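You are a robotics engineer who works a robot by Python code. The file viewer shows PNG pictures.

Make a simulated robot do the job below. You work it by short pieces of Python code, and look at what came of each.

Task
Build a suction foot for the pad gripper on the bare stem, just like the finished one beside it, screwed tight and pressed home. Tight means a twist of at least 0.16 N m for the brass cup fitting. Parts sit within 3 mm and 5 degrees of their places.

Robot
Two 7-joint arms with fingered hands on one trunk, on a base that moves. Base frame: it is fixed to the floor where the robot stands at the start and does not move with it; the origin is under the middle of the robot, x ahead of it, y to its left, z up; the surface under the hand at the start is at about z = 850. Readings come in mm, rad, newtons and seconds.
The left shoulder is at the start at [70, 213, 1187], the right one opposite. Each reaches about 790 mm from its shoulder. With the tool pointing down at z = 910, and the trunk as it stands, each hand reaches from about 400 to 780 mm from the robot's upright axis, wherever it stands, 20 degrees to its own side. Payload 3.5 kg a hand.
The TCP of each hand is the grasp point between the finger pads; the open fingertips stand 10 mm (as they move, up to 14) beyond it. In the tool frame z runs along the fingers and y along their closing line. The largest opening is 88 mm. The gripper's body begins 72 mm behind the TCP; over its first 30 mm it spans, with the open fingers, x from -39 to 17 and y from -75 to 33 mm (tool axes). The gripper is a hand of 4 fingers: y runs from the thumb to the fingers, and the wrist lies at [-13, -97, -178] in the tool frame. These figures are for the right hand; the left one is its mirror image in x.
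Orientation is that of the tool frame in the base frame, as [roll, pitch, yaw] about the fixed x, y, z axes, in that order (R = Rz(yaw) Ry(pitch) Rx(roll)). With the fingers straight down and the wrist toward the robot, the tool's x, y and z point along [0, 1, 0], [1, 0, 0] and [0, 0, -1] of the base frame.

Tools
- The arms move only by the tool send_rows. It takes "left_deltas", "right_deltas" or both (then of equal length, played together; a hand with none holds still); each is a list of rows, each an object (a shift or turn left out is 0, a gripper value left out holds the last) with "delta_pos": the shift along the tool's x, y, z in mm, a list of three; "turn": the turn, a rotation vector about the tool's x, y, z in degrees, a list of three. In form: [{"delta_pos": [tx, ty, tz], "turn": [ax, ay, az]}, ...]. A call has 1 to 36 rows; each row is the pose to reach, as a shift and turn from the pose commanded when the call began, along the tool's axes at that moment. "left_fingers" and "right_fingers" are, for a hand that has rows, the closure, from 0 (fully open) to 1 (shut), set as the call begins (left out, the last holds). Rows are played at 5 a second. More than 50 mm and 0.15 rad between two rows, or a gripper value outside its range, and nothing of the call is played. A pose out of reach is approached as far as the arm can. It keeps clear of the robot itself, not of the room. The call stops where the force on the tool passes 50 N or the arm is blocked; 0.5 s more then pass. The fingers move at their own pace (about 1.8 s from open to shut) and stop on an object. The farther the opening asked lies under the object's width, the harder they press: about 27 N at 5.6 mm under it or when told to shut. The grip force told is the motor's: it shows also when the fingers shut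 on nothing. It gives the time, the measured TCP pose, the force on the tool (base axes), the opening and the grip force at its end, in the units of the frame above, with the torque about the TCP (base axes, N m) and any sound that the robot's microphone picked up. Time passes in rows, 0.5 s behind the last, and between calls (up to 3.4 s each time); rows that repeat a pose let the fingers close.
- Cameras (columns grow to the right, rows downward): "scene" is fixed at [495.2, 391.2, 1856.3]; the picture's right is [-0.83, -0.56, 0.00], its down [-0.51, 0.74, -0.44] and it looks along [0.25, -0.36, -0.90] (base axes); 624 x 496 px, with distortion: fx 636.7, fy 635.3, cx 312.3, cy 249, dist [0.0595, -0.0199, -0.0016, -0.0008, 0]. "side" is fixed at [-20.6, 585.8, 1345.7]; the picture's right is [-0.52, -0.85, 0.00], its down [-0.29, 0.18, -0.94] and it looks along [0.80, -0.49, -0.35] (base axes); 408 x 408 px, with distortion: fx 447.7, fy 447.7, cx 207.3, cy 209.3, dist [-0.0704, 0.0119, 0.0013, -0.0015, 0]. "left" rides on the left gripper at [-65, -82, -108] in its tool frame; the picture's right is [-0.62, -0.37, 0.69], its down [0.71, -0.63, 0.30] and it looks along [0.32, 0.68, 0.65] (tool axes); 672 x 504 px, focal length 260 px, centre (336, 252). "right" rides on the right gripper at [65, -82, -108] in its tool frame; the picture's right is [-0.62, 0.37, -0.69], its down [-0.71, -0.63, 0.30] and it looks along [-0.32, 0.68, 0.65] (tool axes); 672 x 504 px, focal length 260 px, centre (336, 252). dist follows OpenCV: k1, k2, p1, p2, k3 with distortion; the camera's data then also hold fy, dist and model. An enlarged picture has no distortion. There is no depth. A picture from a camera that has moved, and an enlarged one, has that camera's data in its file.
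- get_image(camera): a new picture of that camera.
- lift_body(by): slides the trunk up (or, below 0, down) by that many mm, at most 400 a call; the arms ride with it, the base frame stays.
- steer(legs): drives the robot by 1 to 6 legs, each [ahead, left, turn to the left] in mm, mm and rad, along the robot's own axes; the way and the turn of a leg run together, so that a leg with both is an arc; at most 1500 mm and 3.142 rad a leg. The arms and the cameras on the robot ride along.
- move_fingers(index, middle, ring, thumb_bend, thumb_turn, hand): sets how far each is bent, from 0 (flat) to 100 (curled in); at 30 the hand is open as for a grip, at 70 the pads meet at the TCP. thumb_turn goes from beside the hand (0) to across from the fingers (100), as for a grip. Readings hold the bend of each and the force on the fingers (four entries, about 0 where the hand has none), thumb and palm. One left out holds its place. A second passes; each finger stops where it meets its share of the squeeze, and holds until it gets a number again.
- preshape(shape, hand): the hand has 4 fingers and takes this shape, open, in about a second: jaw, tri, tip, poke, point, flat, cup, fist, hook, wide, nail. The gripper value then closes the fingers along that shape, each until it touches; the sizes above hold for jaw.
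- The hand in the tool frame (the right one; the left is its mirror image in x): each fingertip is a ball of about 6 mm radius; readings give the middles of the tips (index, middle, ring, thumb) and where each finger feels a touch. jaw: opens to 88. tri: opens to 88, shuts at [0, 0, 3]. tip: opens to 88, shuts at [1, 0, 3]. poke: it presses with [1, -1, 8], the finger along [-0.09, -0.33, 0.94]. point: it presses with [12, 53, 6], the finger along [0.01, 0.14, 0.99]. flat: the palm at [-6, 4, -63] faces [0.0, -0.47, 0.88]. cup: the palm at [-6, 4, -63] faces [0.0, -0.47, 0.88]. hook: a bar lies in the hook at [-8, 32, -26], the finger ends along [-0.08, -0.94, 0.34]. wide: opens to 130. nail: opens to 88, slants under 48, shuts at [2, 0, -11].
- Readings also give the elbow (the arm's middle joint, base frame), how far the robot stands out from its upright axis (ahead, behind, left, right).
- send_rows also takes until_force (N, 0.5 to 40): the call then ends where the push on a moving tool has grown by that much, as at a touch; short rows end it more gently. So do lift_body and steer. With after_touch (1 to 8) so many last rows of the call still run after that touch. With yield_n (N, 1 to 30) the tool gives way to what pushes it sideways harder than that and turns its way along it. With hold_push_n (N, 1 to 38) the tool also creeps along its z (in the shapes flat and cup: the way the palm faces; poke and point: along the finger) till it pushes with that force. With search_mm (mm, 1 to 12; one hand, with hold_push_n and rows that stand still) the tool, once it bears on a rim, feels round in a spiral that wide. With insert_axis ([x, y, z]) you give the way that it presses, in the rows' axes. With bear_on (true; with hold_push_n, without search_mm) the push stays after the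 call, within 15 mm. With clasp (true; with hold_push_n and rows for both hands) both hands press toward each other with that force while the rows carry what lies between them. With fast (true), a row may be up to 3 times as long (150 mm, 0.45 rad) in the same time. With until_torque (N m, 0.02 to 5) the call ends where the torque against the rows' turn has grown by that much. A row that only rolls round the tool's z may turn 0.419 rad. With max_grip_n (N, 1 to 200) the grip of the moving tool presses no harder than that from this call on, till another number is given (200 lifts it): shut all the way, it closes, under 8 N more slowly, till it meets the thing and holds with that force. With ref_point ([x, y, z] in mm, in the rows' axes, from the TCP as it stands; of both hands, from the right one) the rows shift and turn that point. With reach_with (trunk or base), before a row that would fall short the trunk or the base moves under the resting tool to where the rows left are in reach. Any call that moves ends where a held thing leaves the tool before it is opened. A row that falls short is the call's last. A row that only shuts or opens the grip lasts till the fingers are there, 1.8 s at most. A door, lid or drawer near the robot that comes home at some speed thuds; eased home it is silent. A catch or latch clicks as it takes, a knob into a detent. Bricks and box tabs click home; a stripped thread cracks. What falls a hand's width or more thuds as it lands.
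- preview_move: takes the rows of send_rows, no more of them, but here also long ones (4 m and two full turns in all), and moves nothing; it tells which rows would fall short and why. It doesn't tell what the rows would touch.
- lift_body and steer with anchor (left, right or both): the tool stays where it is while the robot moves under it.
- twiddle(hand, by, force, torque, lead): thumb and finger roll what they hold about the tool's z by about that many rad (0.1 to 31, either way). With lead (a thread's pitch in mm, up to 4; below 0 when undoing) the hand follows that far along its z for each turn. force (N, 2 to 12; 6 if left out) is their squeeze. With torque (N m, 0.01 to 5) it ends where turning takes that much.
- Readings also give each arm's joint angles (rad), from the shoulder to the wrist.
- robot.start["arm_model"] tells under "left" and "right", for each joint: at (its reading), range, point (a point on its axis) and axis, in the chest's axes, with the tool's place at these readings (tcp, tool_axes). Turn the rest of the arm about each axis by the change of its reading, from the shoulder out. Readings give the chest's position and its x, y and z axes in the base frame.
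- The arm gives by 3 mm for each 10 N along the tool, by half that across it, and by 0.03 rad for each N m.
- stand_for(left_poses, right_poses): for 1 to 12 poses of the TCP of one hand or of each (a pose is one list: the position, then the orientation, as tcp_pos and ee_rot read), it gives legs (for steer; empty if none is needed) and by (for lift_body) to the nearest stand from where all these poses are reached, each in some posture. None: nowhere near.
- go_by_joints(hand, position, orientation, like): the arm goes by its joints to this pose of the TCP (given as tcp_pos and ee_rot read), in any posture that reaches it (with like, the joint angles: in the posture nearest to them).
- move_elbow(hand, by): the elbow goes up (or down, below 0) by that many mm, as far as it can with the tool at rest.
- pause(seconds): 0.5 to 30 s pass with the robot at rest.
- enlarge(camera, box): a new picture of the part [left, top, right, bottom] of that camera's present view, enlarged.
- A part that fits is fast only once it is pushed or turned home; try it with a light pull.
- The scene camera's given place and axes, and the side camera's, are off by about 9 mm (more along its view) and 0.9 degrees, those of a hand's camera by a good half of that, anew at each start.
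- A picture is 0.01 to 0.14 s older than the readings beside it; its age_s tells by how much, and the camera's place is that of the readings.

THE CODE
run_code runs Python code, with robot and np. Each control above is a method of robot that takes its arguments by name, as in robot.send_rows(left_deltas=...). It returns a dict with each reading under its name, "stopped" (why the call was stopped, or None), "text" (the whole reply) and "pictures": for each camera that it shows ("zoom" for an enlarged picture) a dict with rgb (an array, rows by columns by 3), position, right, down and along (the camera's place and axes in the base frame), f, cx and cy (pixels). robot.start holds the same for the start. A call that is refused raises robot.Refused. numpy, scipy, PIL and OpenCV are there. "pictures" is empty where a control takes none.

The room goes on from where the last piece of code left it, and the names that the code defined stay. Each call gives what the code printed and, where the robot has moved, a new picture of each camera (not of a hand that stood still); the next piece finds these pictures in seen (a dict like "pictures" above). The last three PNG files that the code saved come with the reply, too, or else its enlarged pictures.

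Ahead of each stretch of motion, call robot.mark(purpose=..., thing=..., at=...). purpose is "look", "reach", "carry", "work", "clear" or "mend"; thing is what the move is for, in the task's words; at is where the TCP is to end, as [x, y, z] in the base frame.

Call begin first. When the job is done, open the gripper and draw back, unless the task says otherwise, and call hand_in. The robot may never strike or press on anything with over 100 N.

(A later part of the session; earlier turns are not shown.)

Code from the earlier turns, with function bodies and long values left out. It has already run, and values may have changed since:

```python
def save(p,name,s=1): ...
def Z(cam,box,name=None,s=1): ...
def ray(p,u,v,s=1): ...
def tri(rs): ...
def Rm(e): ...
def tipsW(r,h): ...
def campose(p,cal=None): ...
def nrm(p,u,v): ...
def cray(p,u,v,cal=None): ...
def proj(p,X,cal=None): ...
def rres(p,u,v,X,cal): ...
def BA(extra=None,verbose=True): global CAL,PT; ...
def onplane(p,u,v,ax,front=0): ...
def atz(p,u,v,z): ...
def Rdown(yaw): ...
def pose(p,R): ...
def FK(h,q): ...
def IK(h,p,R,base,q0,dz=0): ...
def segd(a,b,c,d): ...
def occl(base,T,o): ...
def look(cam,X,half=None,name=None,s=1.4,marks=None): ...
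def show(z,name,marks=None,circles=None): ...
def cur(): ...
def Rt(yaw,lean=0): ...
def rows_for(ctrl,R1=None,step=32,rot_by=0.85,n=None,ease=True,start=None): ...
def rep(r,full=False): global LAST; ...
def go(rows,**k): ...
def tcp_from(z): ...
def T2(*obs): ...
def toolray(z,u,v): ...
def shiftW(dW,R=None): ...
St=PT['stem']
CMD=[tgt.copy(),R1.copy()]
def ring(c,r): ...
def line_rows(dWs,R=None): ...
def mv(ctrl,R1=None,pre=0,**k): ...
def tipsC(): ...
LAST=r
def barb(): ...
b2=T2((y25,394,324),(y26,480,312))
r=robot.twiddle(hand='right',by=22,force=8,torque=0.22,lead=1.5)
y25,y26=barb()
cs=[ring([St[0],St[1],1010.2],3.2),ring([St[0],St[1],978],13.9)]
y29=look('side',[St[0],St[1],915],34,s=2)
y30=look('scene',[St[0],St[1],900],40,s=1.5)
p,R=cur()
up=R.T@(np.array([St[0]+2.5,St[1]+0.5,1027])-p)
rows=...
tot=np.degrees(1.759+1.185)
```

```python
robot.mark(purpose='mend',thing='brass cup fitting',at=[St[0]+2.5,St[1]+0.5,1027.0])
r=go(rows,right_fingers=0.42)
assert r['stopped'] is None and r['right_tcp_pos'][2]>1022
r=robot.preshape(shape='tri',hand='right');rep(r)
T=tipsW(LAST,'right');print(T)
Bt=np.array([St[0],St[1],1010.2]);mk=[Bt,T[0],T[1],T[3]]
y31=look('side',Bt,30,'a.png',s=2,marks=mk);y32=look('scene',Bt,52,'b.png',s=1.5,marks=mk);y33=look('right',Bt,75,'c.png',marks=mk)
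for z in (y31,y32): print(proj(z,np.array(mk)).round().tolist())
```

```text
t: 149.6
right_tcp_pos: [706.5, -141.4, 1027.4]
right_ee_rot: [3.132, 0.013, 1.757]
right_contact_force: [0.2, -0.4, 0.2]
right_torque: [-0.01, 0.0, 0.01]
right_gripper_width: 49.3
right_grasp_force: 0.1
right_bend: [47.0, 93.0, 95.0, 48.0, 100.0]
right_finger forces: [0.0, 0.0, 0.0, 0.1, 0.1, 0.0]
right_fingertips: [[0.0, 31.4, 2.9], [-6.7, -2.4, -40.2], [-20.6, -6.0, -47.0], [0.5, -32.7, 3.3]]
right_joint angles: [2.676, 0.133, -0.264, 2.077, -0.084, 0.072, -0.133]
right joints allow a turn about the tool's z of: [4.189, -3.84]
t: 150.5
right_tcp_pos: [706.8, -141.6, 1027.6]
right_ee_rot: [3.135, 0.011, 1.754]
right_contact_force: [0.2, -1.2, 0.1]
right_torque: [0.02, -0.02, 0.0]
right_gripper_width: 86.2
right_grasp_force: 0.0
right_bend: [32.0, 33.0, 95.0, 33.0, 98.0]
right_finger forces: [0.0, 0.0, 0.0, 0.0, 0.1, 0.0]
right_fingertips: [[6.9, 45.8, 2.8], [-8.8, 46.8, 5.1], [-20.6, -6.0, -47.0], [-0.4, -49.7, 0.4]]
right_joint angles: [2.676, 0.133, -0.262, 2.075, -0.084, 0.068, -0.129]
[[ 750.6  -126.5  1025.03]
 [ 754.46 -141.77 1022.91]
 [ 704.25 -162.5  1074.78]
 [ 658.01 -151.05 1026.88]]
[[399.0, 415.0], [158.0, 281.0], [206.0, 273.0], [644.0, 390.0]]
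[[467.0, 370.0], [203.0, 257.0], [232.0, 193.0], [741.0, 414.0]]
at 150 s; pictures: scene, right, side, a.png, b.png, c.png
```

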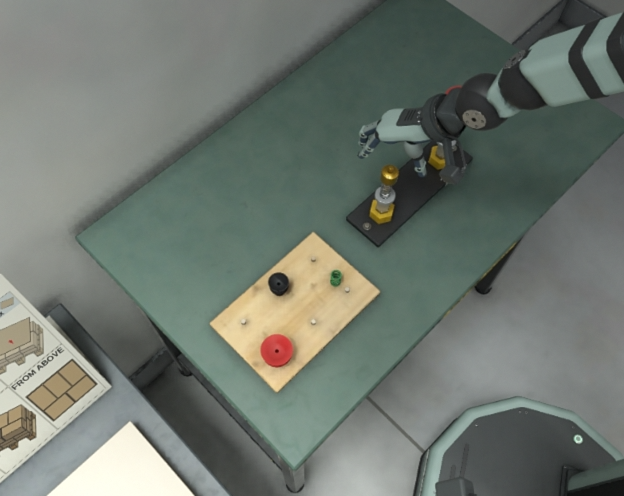

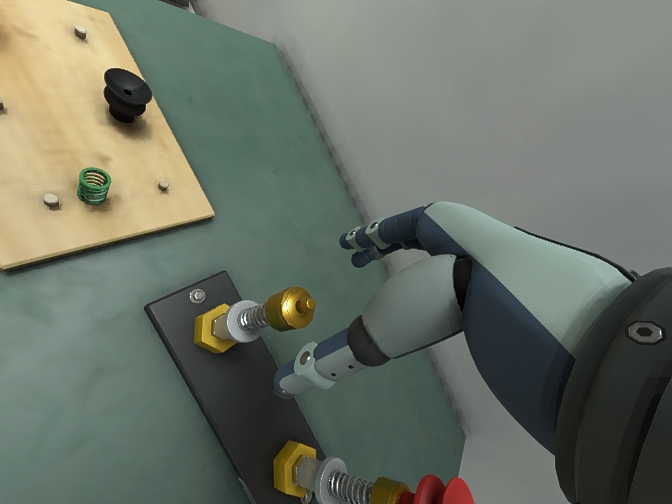

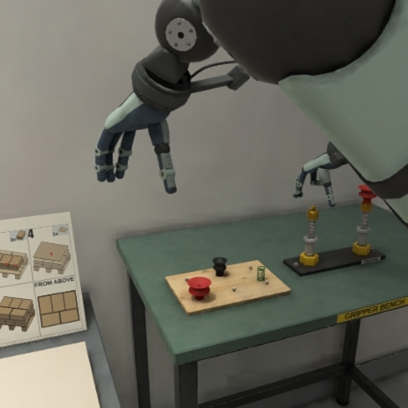

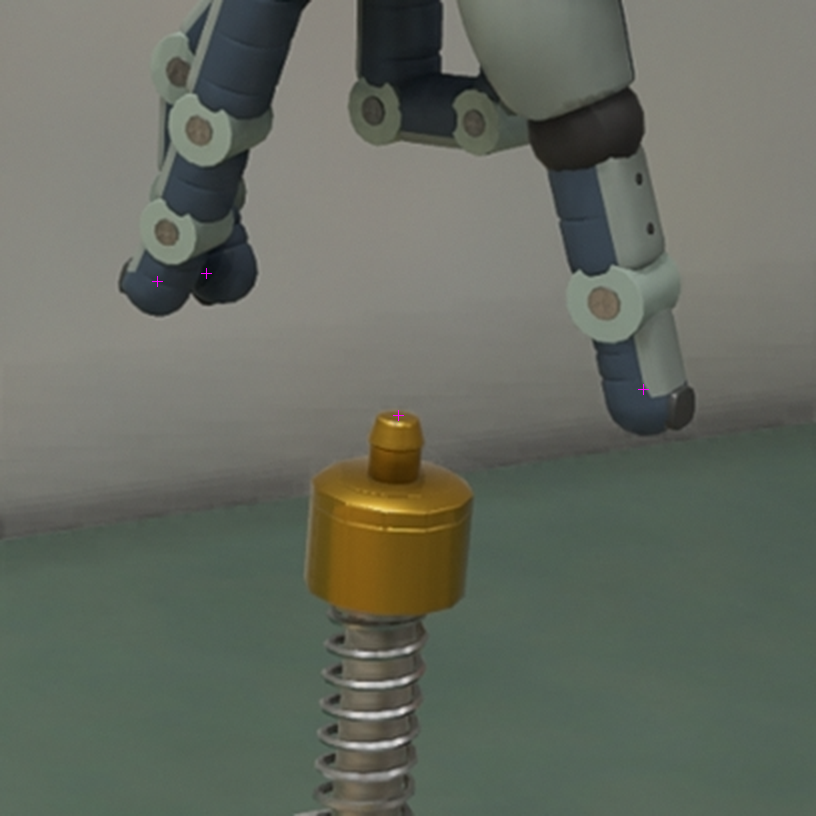

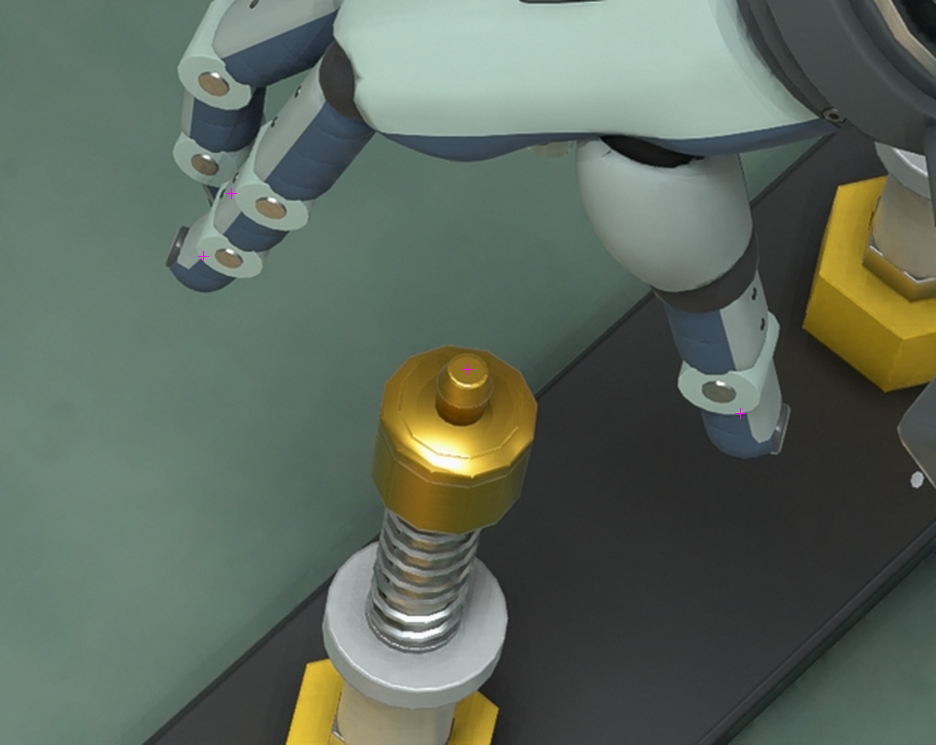

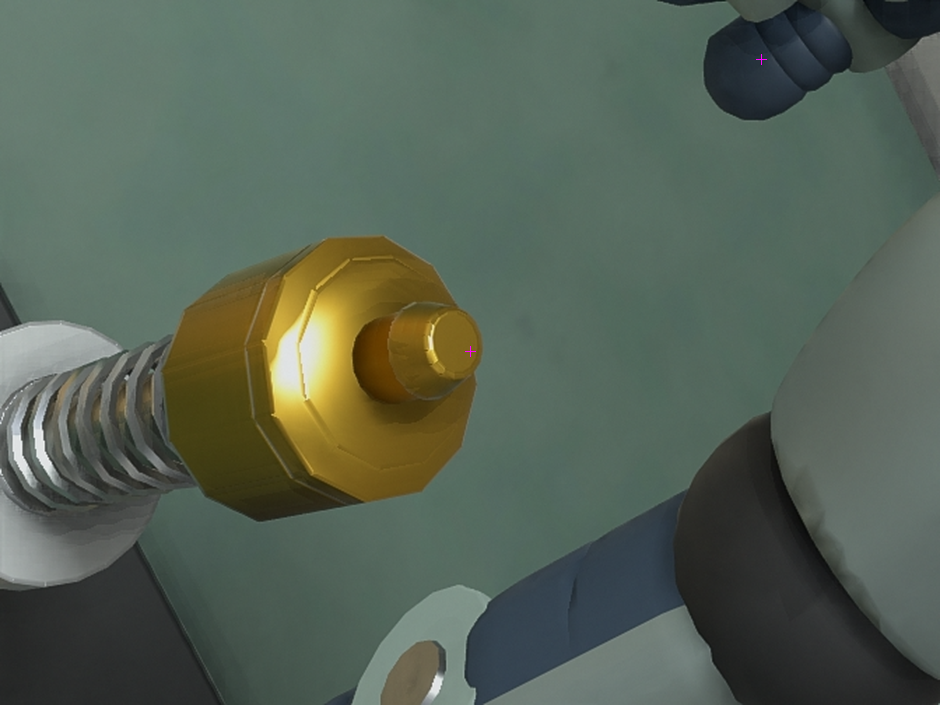

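```python
ti=T2((y31,160,283),(y32,203,258));tt=T2((y31,643,398),(y32,741,421));b3=T2((y31,398,417),(y32,466,369))
p,R=cur();ft=np.array(LAST['right_fingertips'])
pv=((ti[0]-R@ft[0])+(tt[0]-R@ft[3]))/2
print(ti,tt,b3,p,pv)
CMD[0]=(pv*2+p)/3;CMD[1]=R
RT=Rt(11,0)
gc=np.array([-1.0,-1.5,3.2])
tgt=np.r_[b3[0][:2],988.0]-RT@gc
robot.mark(purpose='reach',thing='brass cup fitting',at=tgt.round(1).tolist())
r=mv([tgt],RT,n=4,right_fingers=0.5)
T=tipsC();print(T)
mk=[b3[0],T[0],T[1],T[3]]
y31=look('side',Bt+[0,0,-12],24,'a.png',s=2,marks=mk);y32=look('scene',Bt+[0,0,-12],40,'b.png',s=1.5,marks=mk);y33=look('right',Bt+[0,0,-12],75,'c.png')
for z in (y31,y32): print(proj(z,np.array(mk)).round().tolist())
```

```text
(array([ 750.56, -126.76, 1024.59]), [0.2, 0.2]) (array([ 657.55, -150.63, 1025.6 ]), [0.0, 0.0]) (array([ 705.3 , -142.61, 1009.69]), [0.0, 0.0]) [ 706.8 -141.6 1027.6] [ 706.55 -141.52 1026.74]
t: 152.4
right_tcp_pos: [707.1, -141.6, 991.4]
right_ee_rot: [-3.139, 0.002, 1.764]
right_contact_force: [-0.7, -0.4, -1.9]
right_torque: [0.02, -0.02, 0.03]
right_gripper_width: 44.0
right_grasp_force: 0.0
right_bend: [50.0, 50.0, 95.0, 50.0, 100.0]
right_finger forces: [0.1, 0.0, 0.0, 0.0, 0.0, 0.0]
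right_fingertips: [[6.0, 27.1, 4.5], [-6.8, 27.6, 3.2], [-20.6, -6.0, -47.0], [-0.3, -28.3, 2.3]]
right_joint angles: [2.576, 0.169, -0.257, 2.068, -0.101, 0.154, -0.152]
right joints allow a turn about the tool's z of: [4.014, -3.84]
cmd [ 706.59 -141.34  991.2 ]
[[ 732.04 -130.28  986.7 ]
 [ 734.98 -142.75  988.  ]
 [ 704.63 -162.71 1038.2 ]
 [ 678.86 -147.04  988.9 ]]
[[397.0, 335.0], [188.0, 450.0], [239.0, 420.0], [545.0, 524.0]]
[[477.0, 322.0], [243.0, 383.0], [275.0, 304.0], [643.0, 480.0]]
at 152 s; pictures: scene, right, side, a.png, b.png, c.png
```

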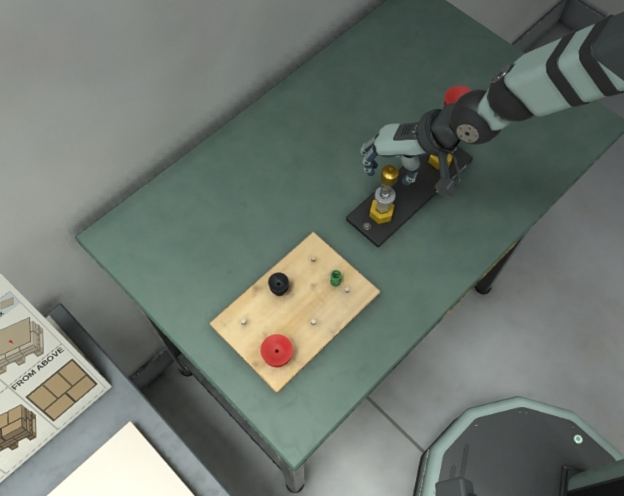

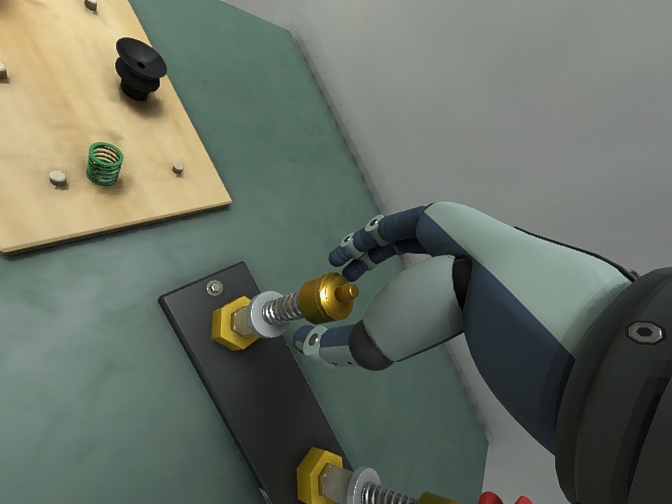

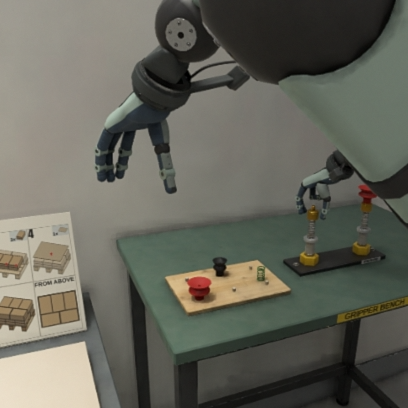

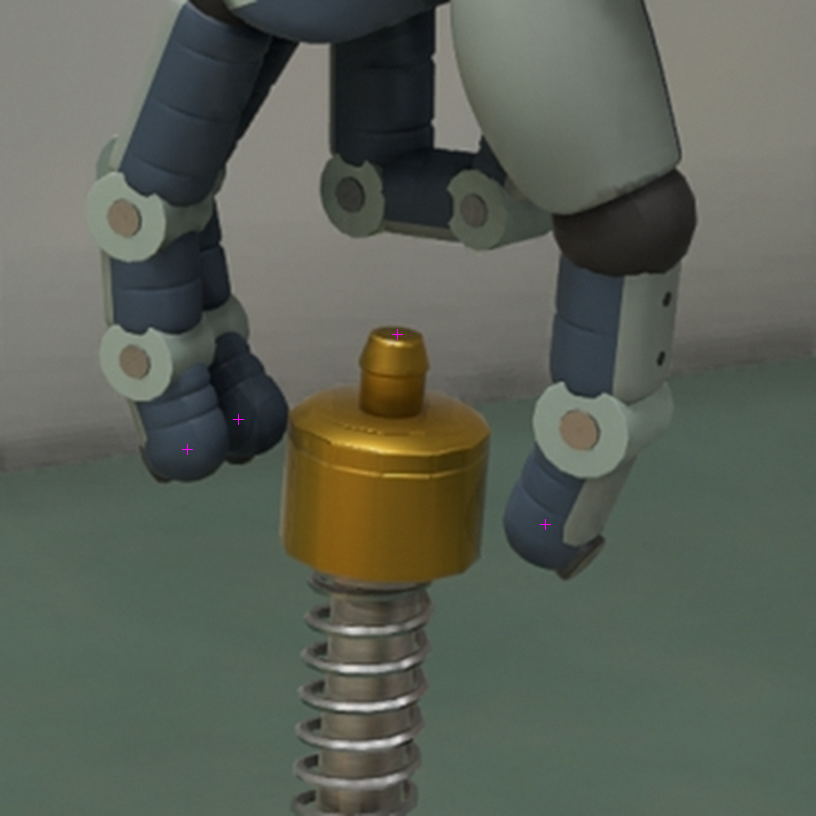

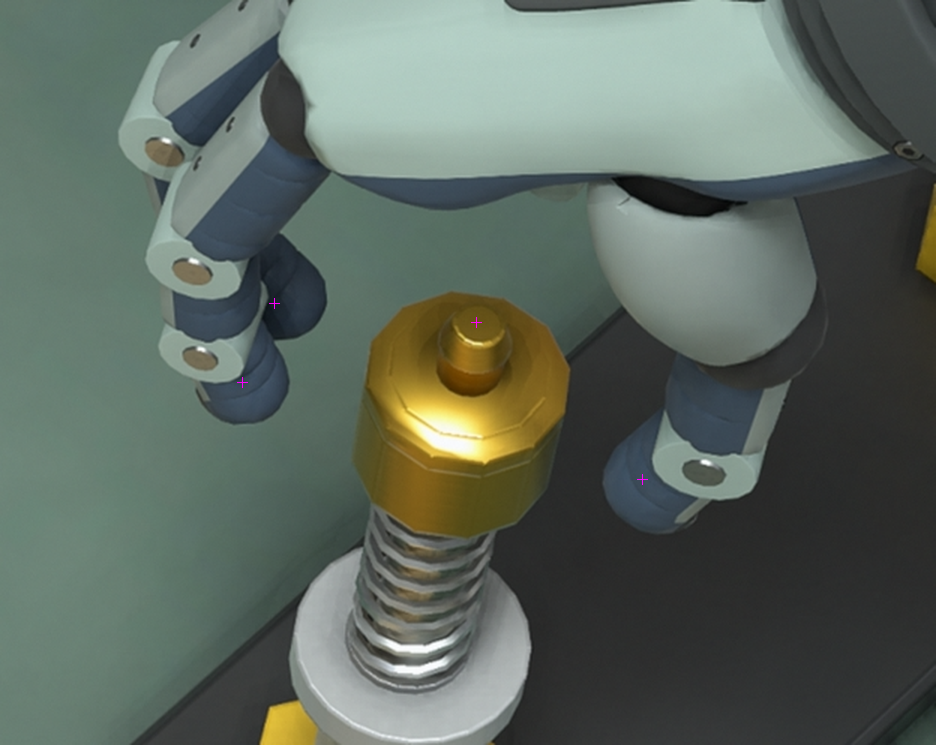

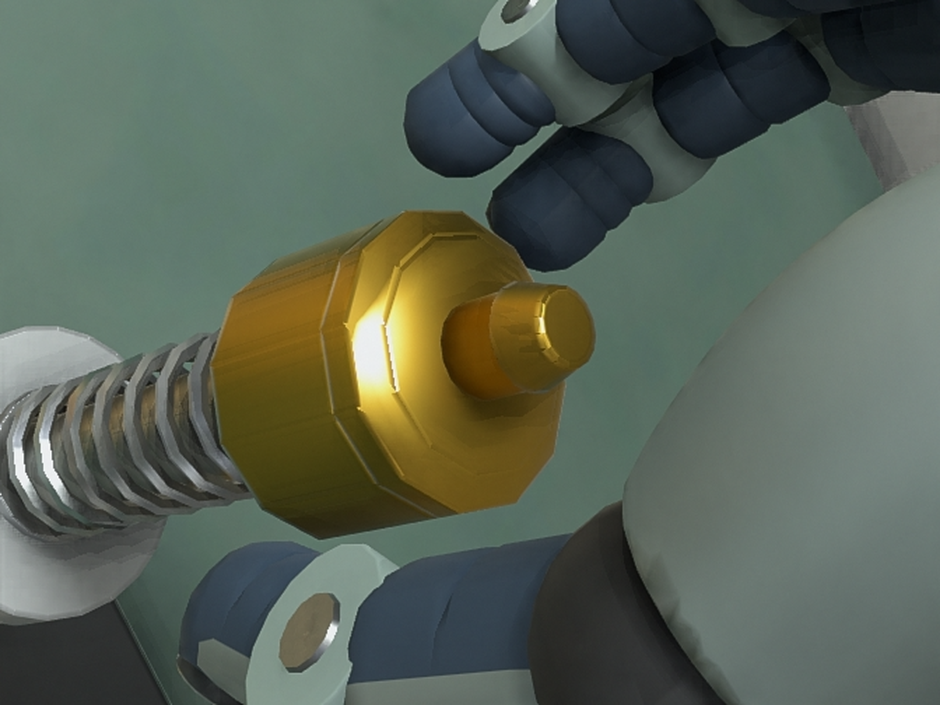

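```python
robot.mark(purpose='work',thing='brass cup fitting',at=CMD[0].round(1).tolist())
r=go([{'delta_pos':[0,0,0]}],right_fingers=1.0,max_grip_n=24)
y31=look('side',Bt+[0,0,-12],24,'a.png',s=2,marks=[b3[0]]);y32=look('scene',Bt+[0,0,-12],40,'b.png',s=1.5,marks=[b3[0]]);y33=look('right',Bt+[0,0,-12],75,'c.png')
```

```text
t: 153.9
right_tcp_pos: [707.4, -141.7, 991.2]
right_ee_rot: [-3.14, 0.002, 1.764]
right_contact_force: [0.0, -0.1, 0.7]
right_mean force: [-0.07, 0.0, -0.05]
right_torque: [0.0, -0.02, 0.02]
right_gripper_width: 18.2
right_grasp_force: 20.6
right_bend: [62.0, 64.0, 96.0, 60.0, 100.0]
right_finger forces: [9.7, 5.3, 0.1, 0.0, 15.1, 0.0]
right_fingertips: [[8.3, 14.5, 3.8], [-8.5, 13.4, 3.4], [-20.6, -5.8, -47.6], [0.3, -18.1, 2.0]]
right_touch: [[7.6, 11.0, 3.9], [-4.7, 10.1, 4.3], -, [-0.1, -13.9, 1.7]]
right_joint angles: [2.576, 0.169, -0.257, 2.068, -0.101, 0.155, -0.152]
right joints allow a turn about the tool's z of: [4.014, -3.84]
at 154 s; pictures: scene, right, side, a.png, b.png, c.png
```

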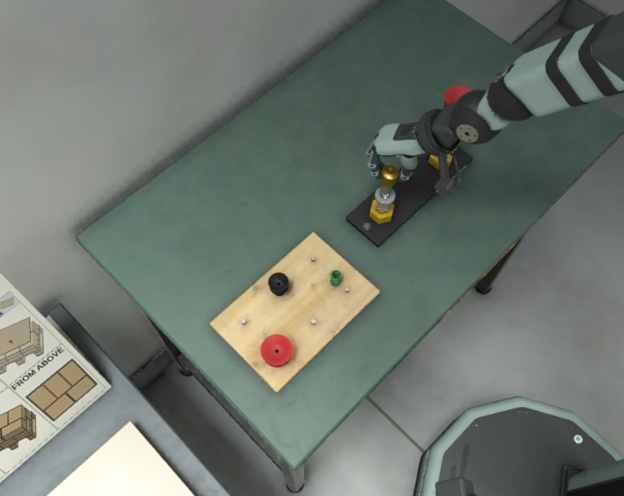

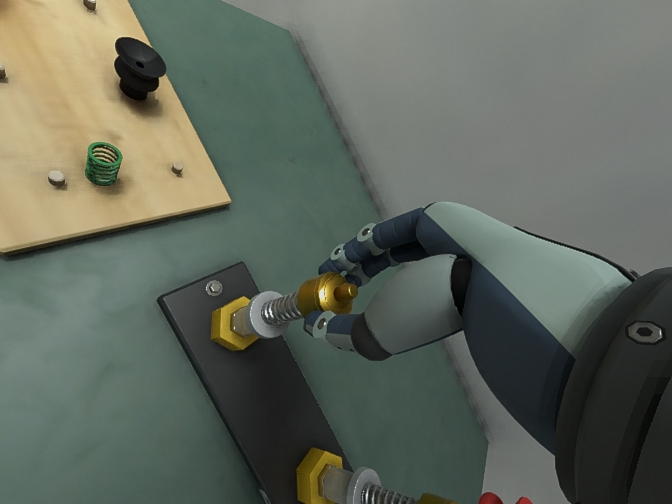

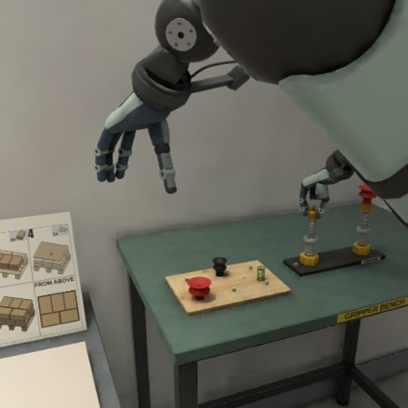

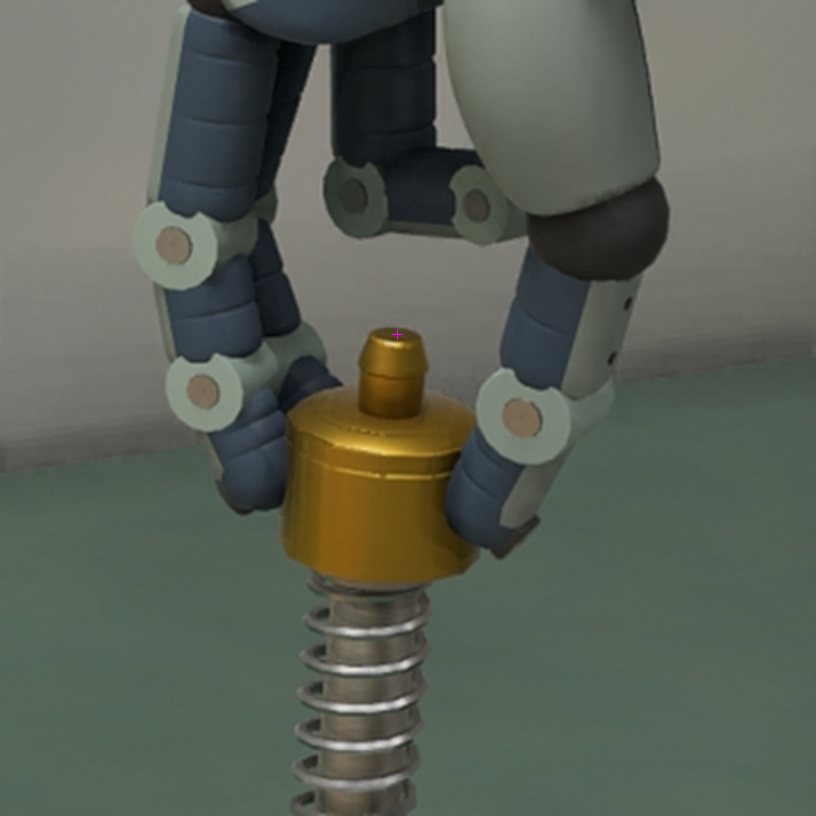

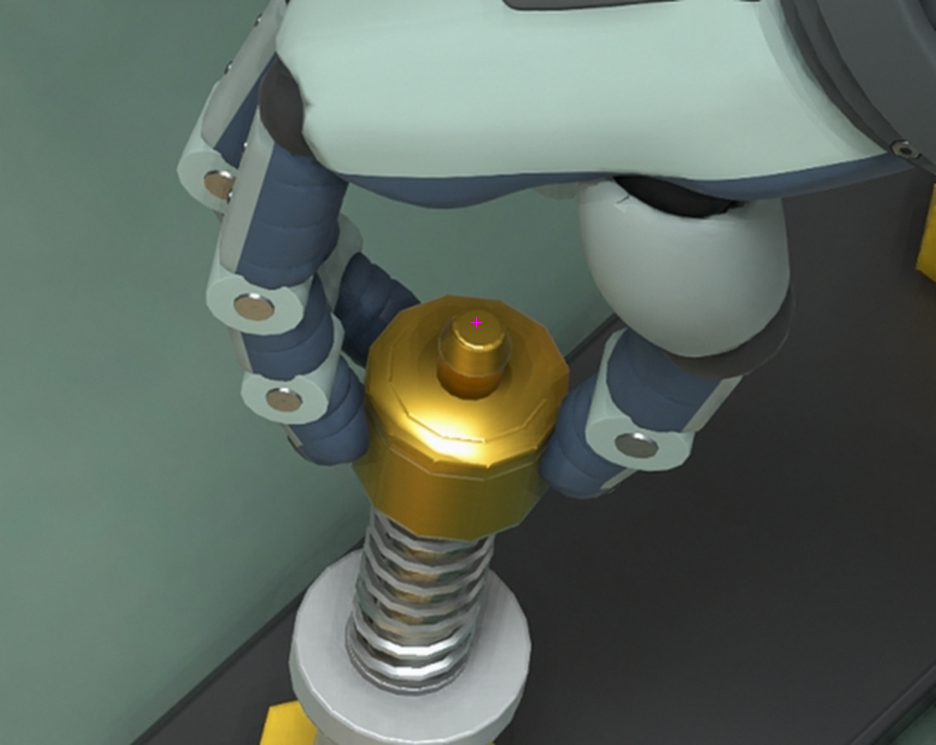

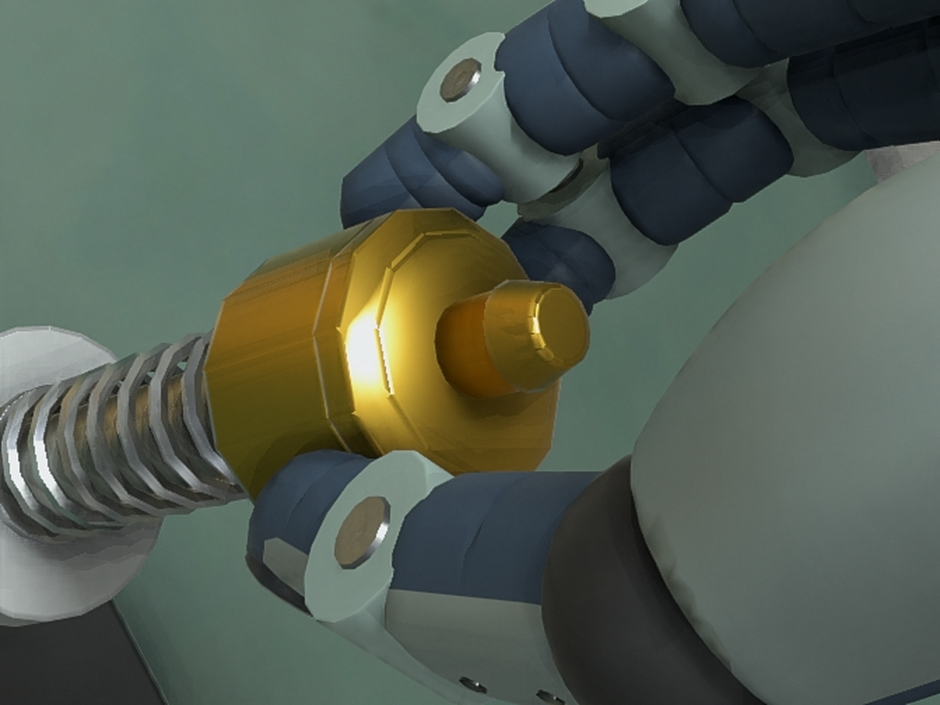

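```python
def hexang(z,pts,zz):
    V=np.array([atz(z,u,v,zz) for u,v in pts]);return V
rows=[{'turn':[0,0,1.0*(i+1)]} for i in range(24)]
r=go(rows,until_torque=0.21,ref_point=[0.3,-1.3,0])
y34=look('scene',Bt+[0,0,-12],40,'a.png',s=1.5,marks=[b3[0]]);y35=look('right',Bt+[0,0,-12],75,'b.png')
```

```text
t: 158.0
right_tcp_pos: [705.7, -142.6, 991.7]
right_ee_rot: [-3.139, -0.004, 1.512]
right_contact_force: [-0.6, -1.5, -0.2]
right_torque: [0.0, -0.01, 0.19]
right_gripper_width: 13.8
right_grasp_force: 24.5
right_bend: [62.0, 65.0, 100.0, 60.0, 100.0]
right_finger forces: [19.8, 11.2, 0.1, 0.1, 26.7, 0.0]
right_fingertips: [[3.8, 14.0, 4.2], [-7.7, 11.4, 2.4], [-20.2, -4.2, -55.4], [-1.5, -16.8, 1.9]]
right_touch: [[3.1, 10.9, 4.0], [-5.5, 9.3, 4.1], -, [-0.4, -15.2, 1.9]]
right_joint angles: [2.56, 0.073, -0.192, 2.077, 0.073, 0.154, 0.192]
right joints allow a turn about the tool's z of: [3.84, -4.014]
stopped in row 16 (right hand): the torque grew by the amount asked; the commanded pose is now the measured one
STOPPED stopped in row 16 (right hand): the torque grew by the amount asked; the commanded pose is now the measured one
at 158 s; pictures: scene, right, side, a.png, b.png
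```

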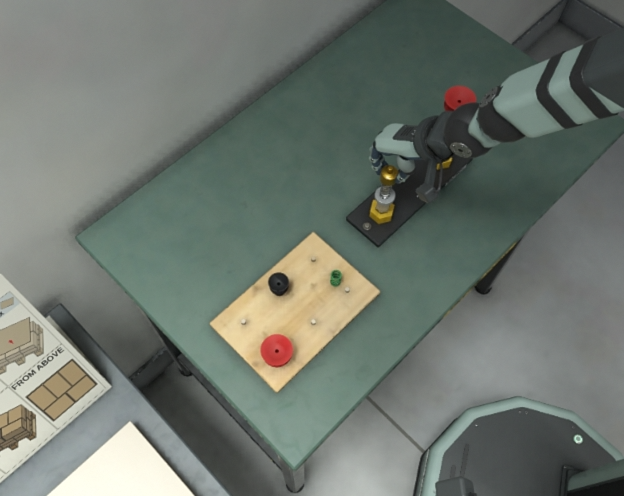

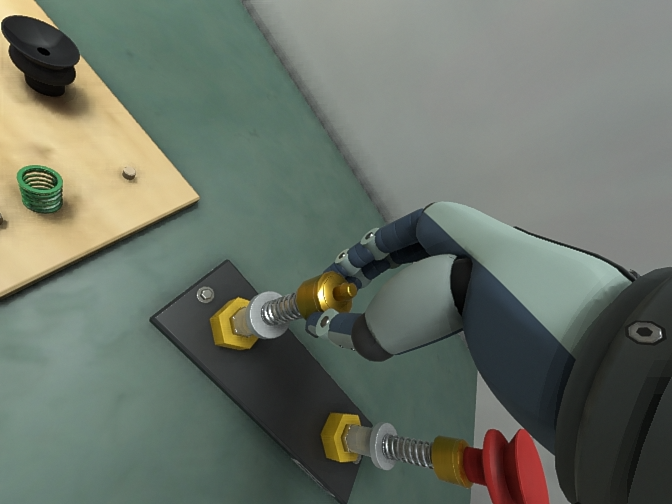

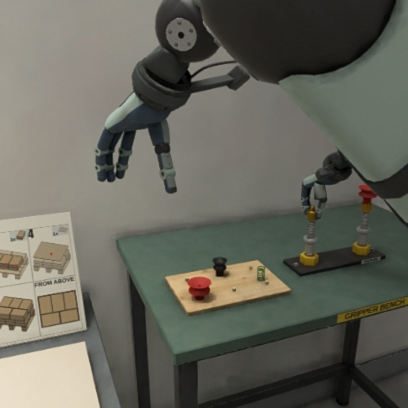

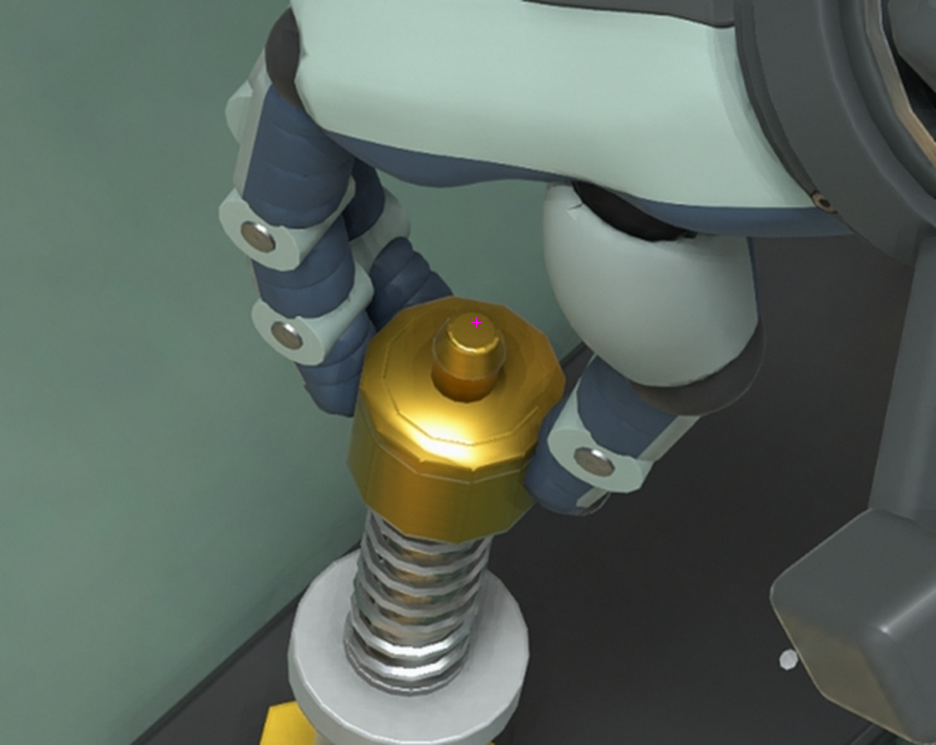

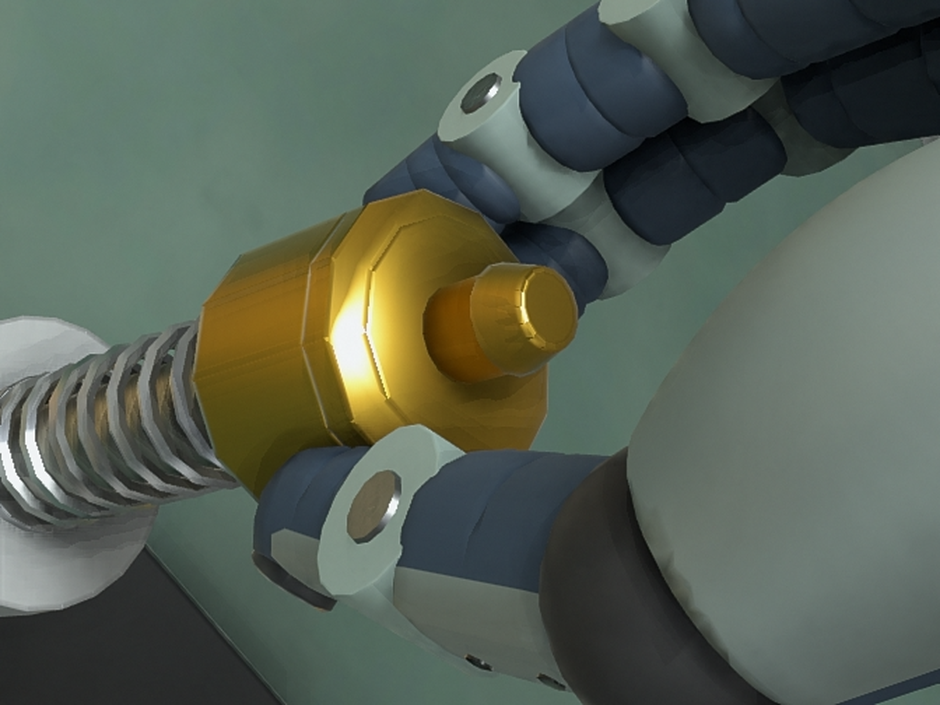

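```python
rows=[{'turn':[0,0,a]} for a in (0.8,1.6,2.4)]
r=go(rows,ref_point=[0.3,-1.3,0])
y36=look('scene',Bt+[0,0,-12],40,'a.png',s=1.5,marks=[b3[0]])
```

```text
t: 158.9
right_tcp_pos: [705.6, -142.6, 991.7]
right_ee_rot: [-3.141, -0.006, 1.475]
right_contact_force: [0.3, -0.9, -0.7]
right_torque: [0.01, -0.05, 0.26]
right_gripper_width: 13.8
right_grasp_force: 23.6
right_bend: [62.0, 65.0, 100.0, 60.0, 100.0]
right_finger forces: [19.6, 11.2, 0.0, 0.0, 27.4, 0.1]
right_fingertips: [[3.8, 14.0, 4.2], [-7.7, 11.4, 2.4], [-20.2, -4.2, -55.4], [-1.5, -16.8, 1.9]]
right_touch: [[2.7, 11.7, 4.1], [-5.8, 8.3, 4.0], -, [-0.7, -15.0, 1.4]]
right_joint angles: [2.559, 0.061, -0.183, 2.077, 0.098, 0.15, 0.241]
right joints allow a turn about the tool's z of: [3.84, -4.014]
at 159 s; pictures: scene, side, a.png
```

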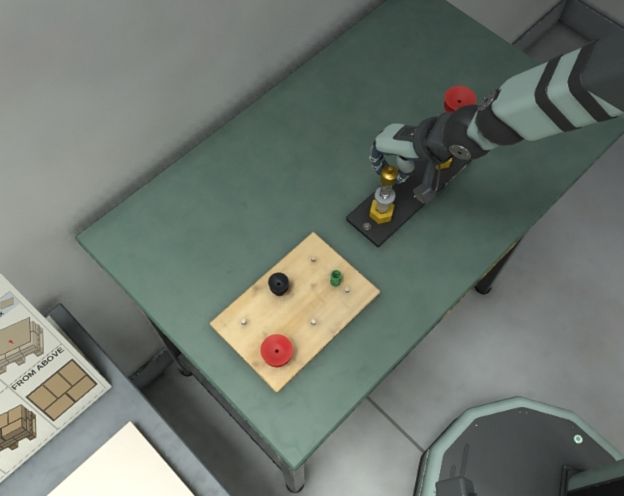

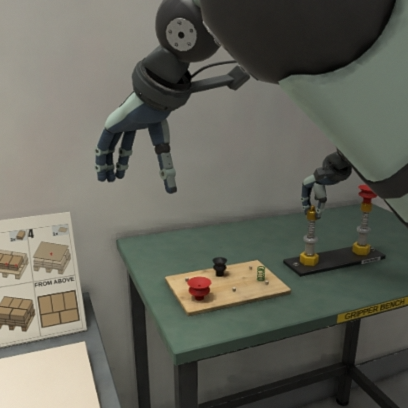

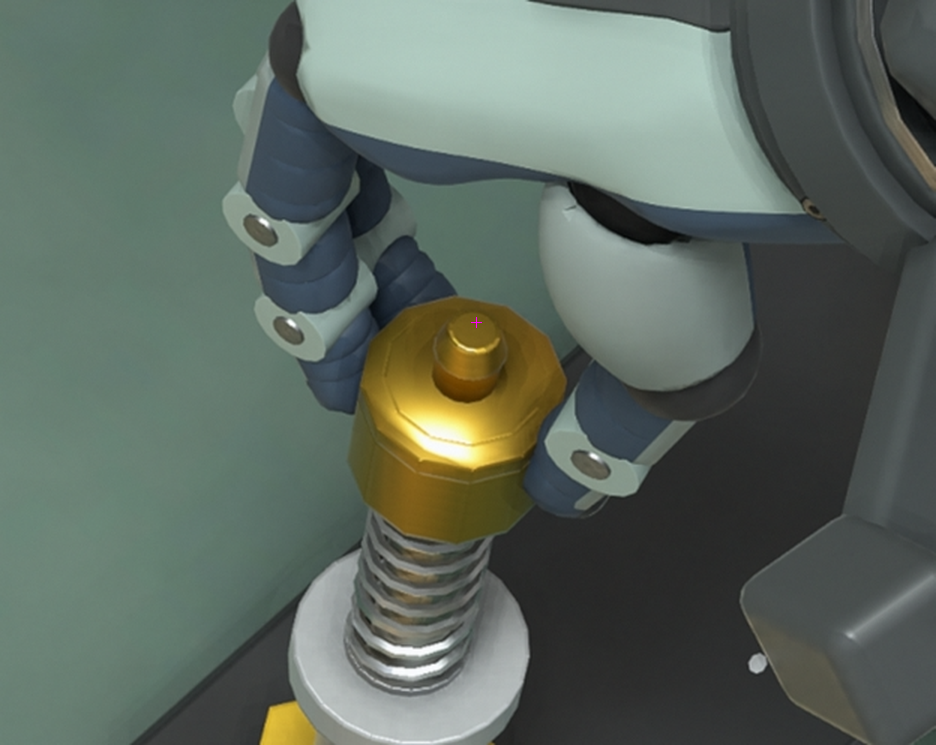

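```python
for n,a,b in [('DIP',(134,362),(200,357)),('PIP',(123,216),(192,270))]: pass
robot.mark(purpose='clear',thing='brass cup fitting',at=[705.6,-142.6,991.7])
r=go([{'delta_pos':[0,0,0]}],right_fingers=0.24)
assert r['right_gripper_width']>45
p,R=cur();CMD[0]=p.copy();CMD[1]=R.copy()
C=PT['redhole'];RC=Rt(15,0)
gcC=np.array([-0.3,-1.0,3.3])
tgtC=np.array([C[0],C[1],882.6])-RC@gcC
hov=tgtC+[0,0,27]
c0=CMD[0]
ctrl=[c0+[0,0,70],c0+[0,0,90],[hov[0],hov[1]-20,1040],hov+[0,0,70],hov]
mv(ctrl,RC,step=30,dry=True)
```

```text
t: 160.6
right_tcp_pos: [705.8, -142.2, 992.0]
right_ee_rot: [-3.141, -0.003, 1.464]
right_contact_force: [-0.2, -0.3, -0.3]
right_mean force: [0.14, -0.49, -0.31]
right_torque: [0.03, -0.01, 0.01]
right_gripper_width: 67.5
right_grasp_force: 0.1
right_bend: [40.0, 40.0, 95.0, 40.0, 99.0]
right_finger forces: [0.0, 0.0, 0.1, 0.0, 0.1, 0.0]
right_fingertips: [[7.7, 38.5, 3.6], [-6.9, 39.4, 2.8], [-20.8, -5.5, -46.8], [-0.1, -39.6, 3.2]]
right_joint angles: [2.559, 0.054, -0.18, 2.077, 0.105, 0.145, 0.257]
right joints allow a turn about the tool's z of: [3.84, -4.014]
[[ 706. -142. 1004.]
 [ 706. -139. 1024.]
 [ 706. -121. 1044.]
 [ 705.  -89. 1051.]
 [ 705.  -53. 1051.]
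 [ 704.  -13. 1046.]
 [ 703.   27. 1038.]
 [ 703.   66. 1026.]
 [ 702.  103. 1011.]
 [ 702.  134.  992.]
 [ 702.  158.  969.]
 [ 702.  170.  945.]
 [ 702.  173.  925.]
 [ 702.  173.  913.]]
every row is in reach
right fingertips at the last pose, as now bent (base frame): [[739.0, 190.0, 908.0], [743.0, 177.0, 909.0], [703.0, 152.0, 959.0], [664.0, 163.0, 909.0]]
at 161 s; pictures: scene, right, side
```

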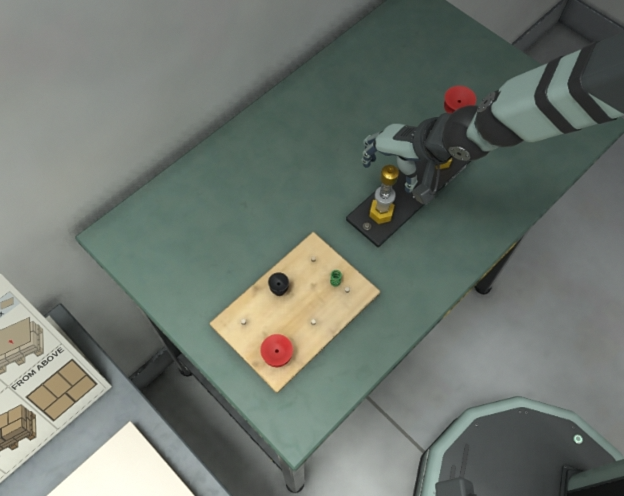

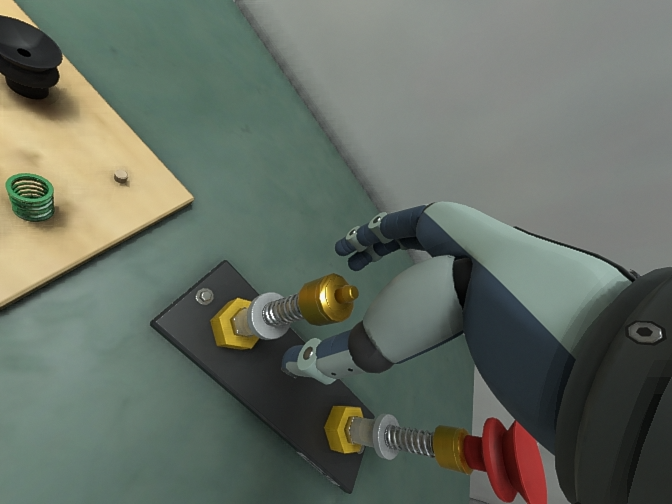

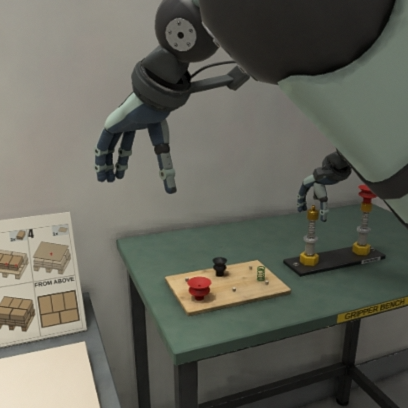

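```python
robot.mark(purpose='reach',thing='red suction cup',at=hov.round(1).tolist())
r=mv(ctrl,RC,step=30)
T=tipsC();print(T)
mk=[C,T[0],T[1],T[3]]
y37=look('side',C+[0,0,8],38,'a.png',s=2,marks=mk);y38=look('scene',C+[0,0,8],56,'b.png',s=1.5,marks=mk);y39=look('right',C+[0,0,5],100,'c.png',marks=[C])
for z in (y37,y38): print(proj(z,np.array(mk)).round().tolist())
```

```text
t: 164.0
right_tcp_pos: [703.1, 174.1, 913.5]
right_ee_rot: [3.14, -0.001, 1.83]
right_contact_force: [-0.4, 0.2, -0.1]
right_torque: [0.02, -0.02, 0.0]
right_gripper_width: 68.0
right_grasp_force: 0.0
right_bend: [39.0, 40.0, 95.0, 39.0, 99.0]
right_finger forces: [0.0, 0.0, 0.0, 0.0, 0.0, 0.0]
right_fingertips: [[7.7, 38.5, 3.6], [-6.9, 39.4, 2.8], [-20.8, -5.5, -46.8], [-0.1, -39.6, 3.2]]
right_joint angles: [2.058, -0.265, 0.452, 1.375, 0.527, -0.023, 0.234]
right joints allow a turn about the tool's z of: [0.349, -1.745]
cmd [701.61 173.44 912.9 ]
[[736.81 190.84 909.3 ]
 [741.46 176.97 910.1 ]
 [701.69 151.92 959.7 ]
 [663.39 163.09 909.7 ]]
[[409.0, 445.0], [237.0, 317.0], [287.0, 287.0], [555.0, 435.0]]
[[473.0, 386.0], [251.0, 328.0], [277.0, 252.0], [667.0, 430.0]]
at 164 s; pictures: scene, right, side, a.png, b.png, c.png
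```

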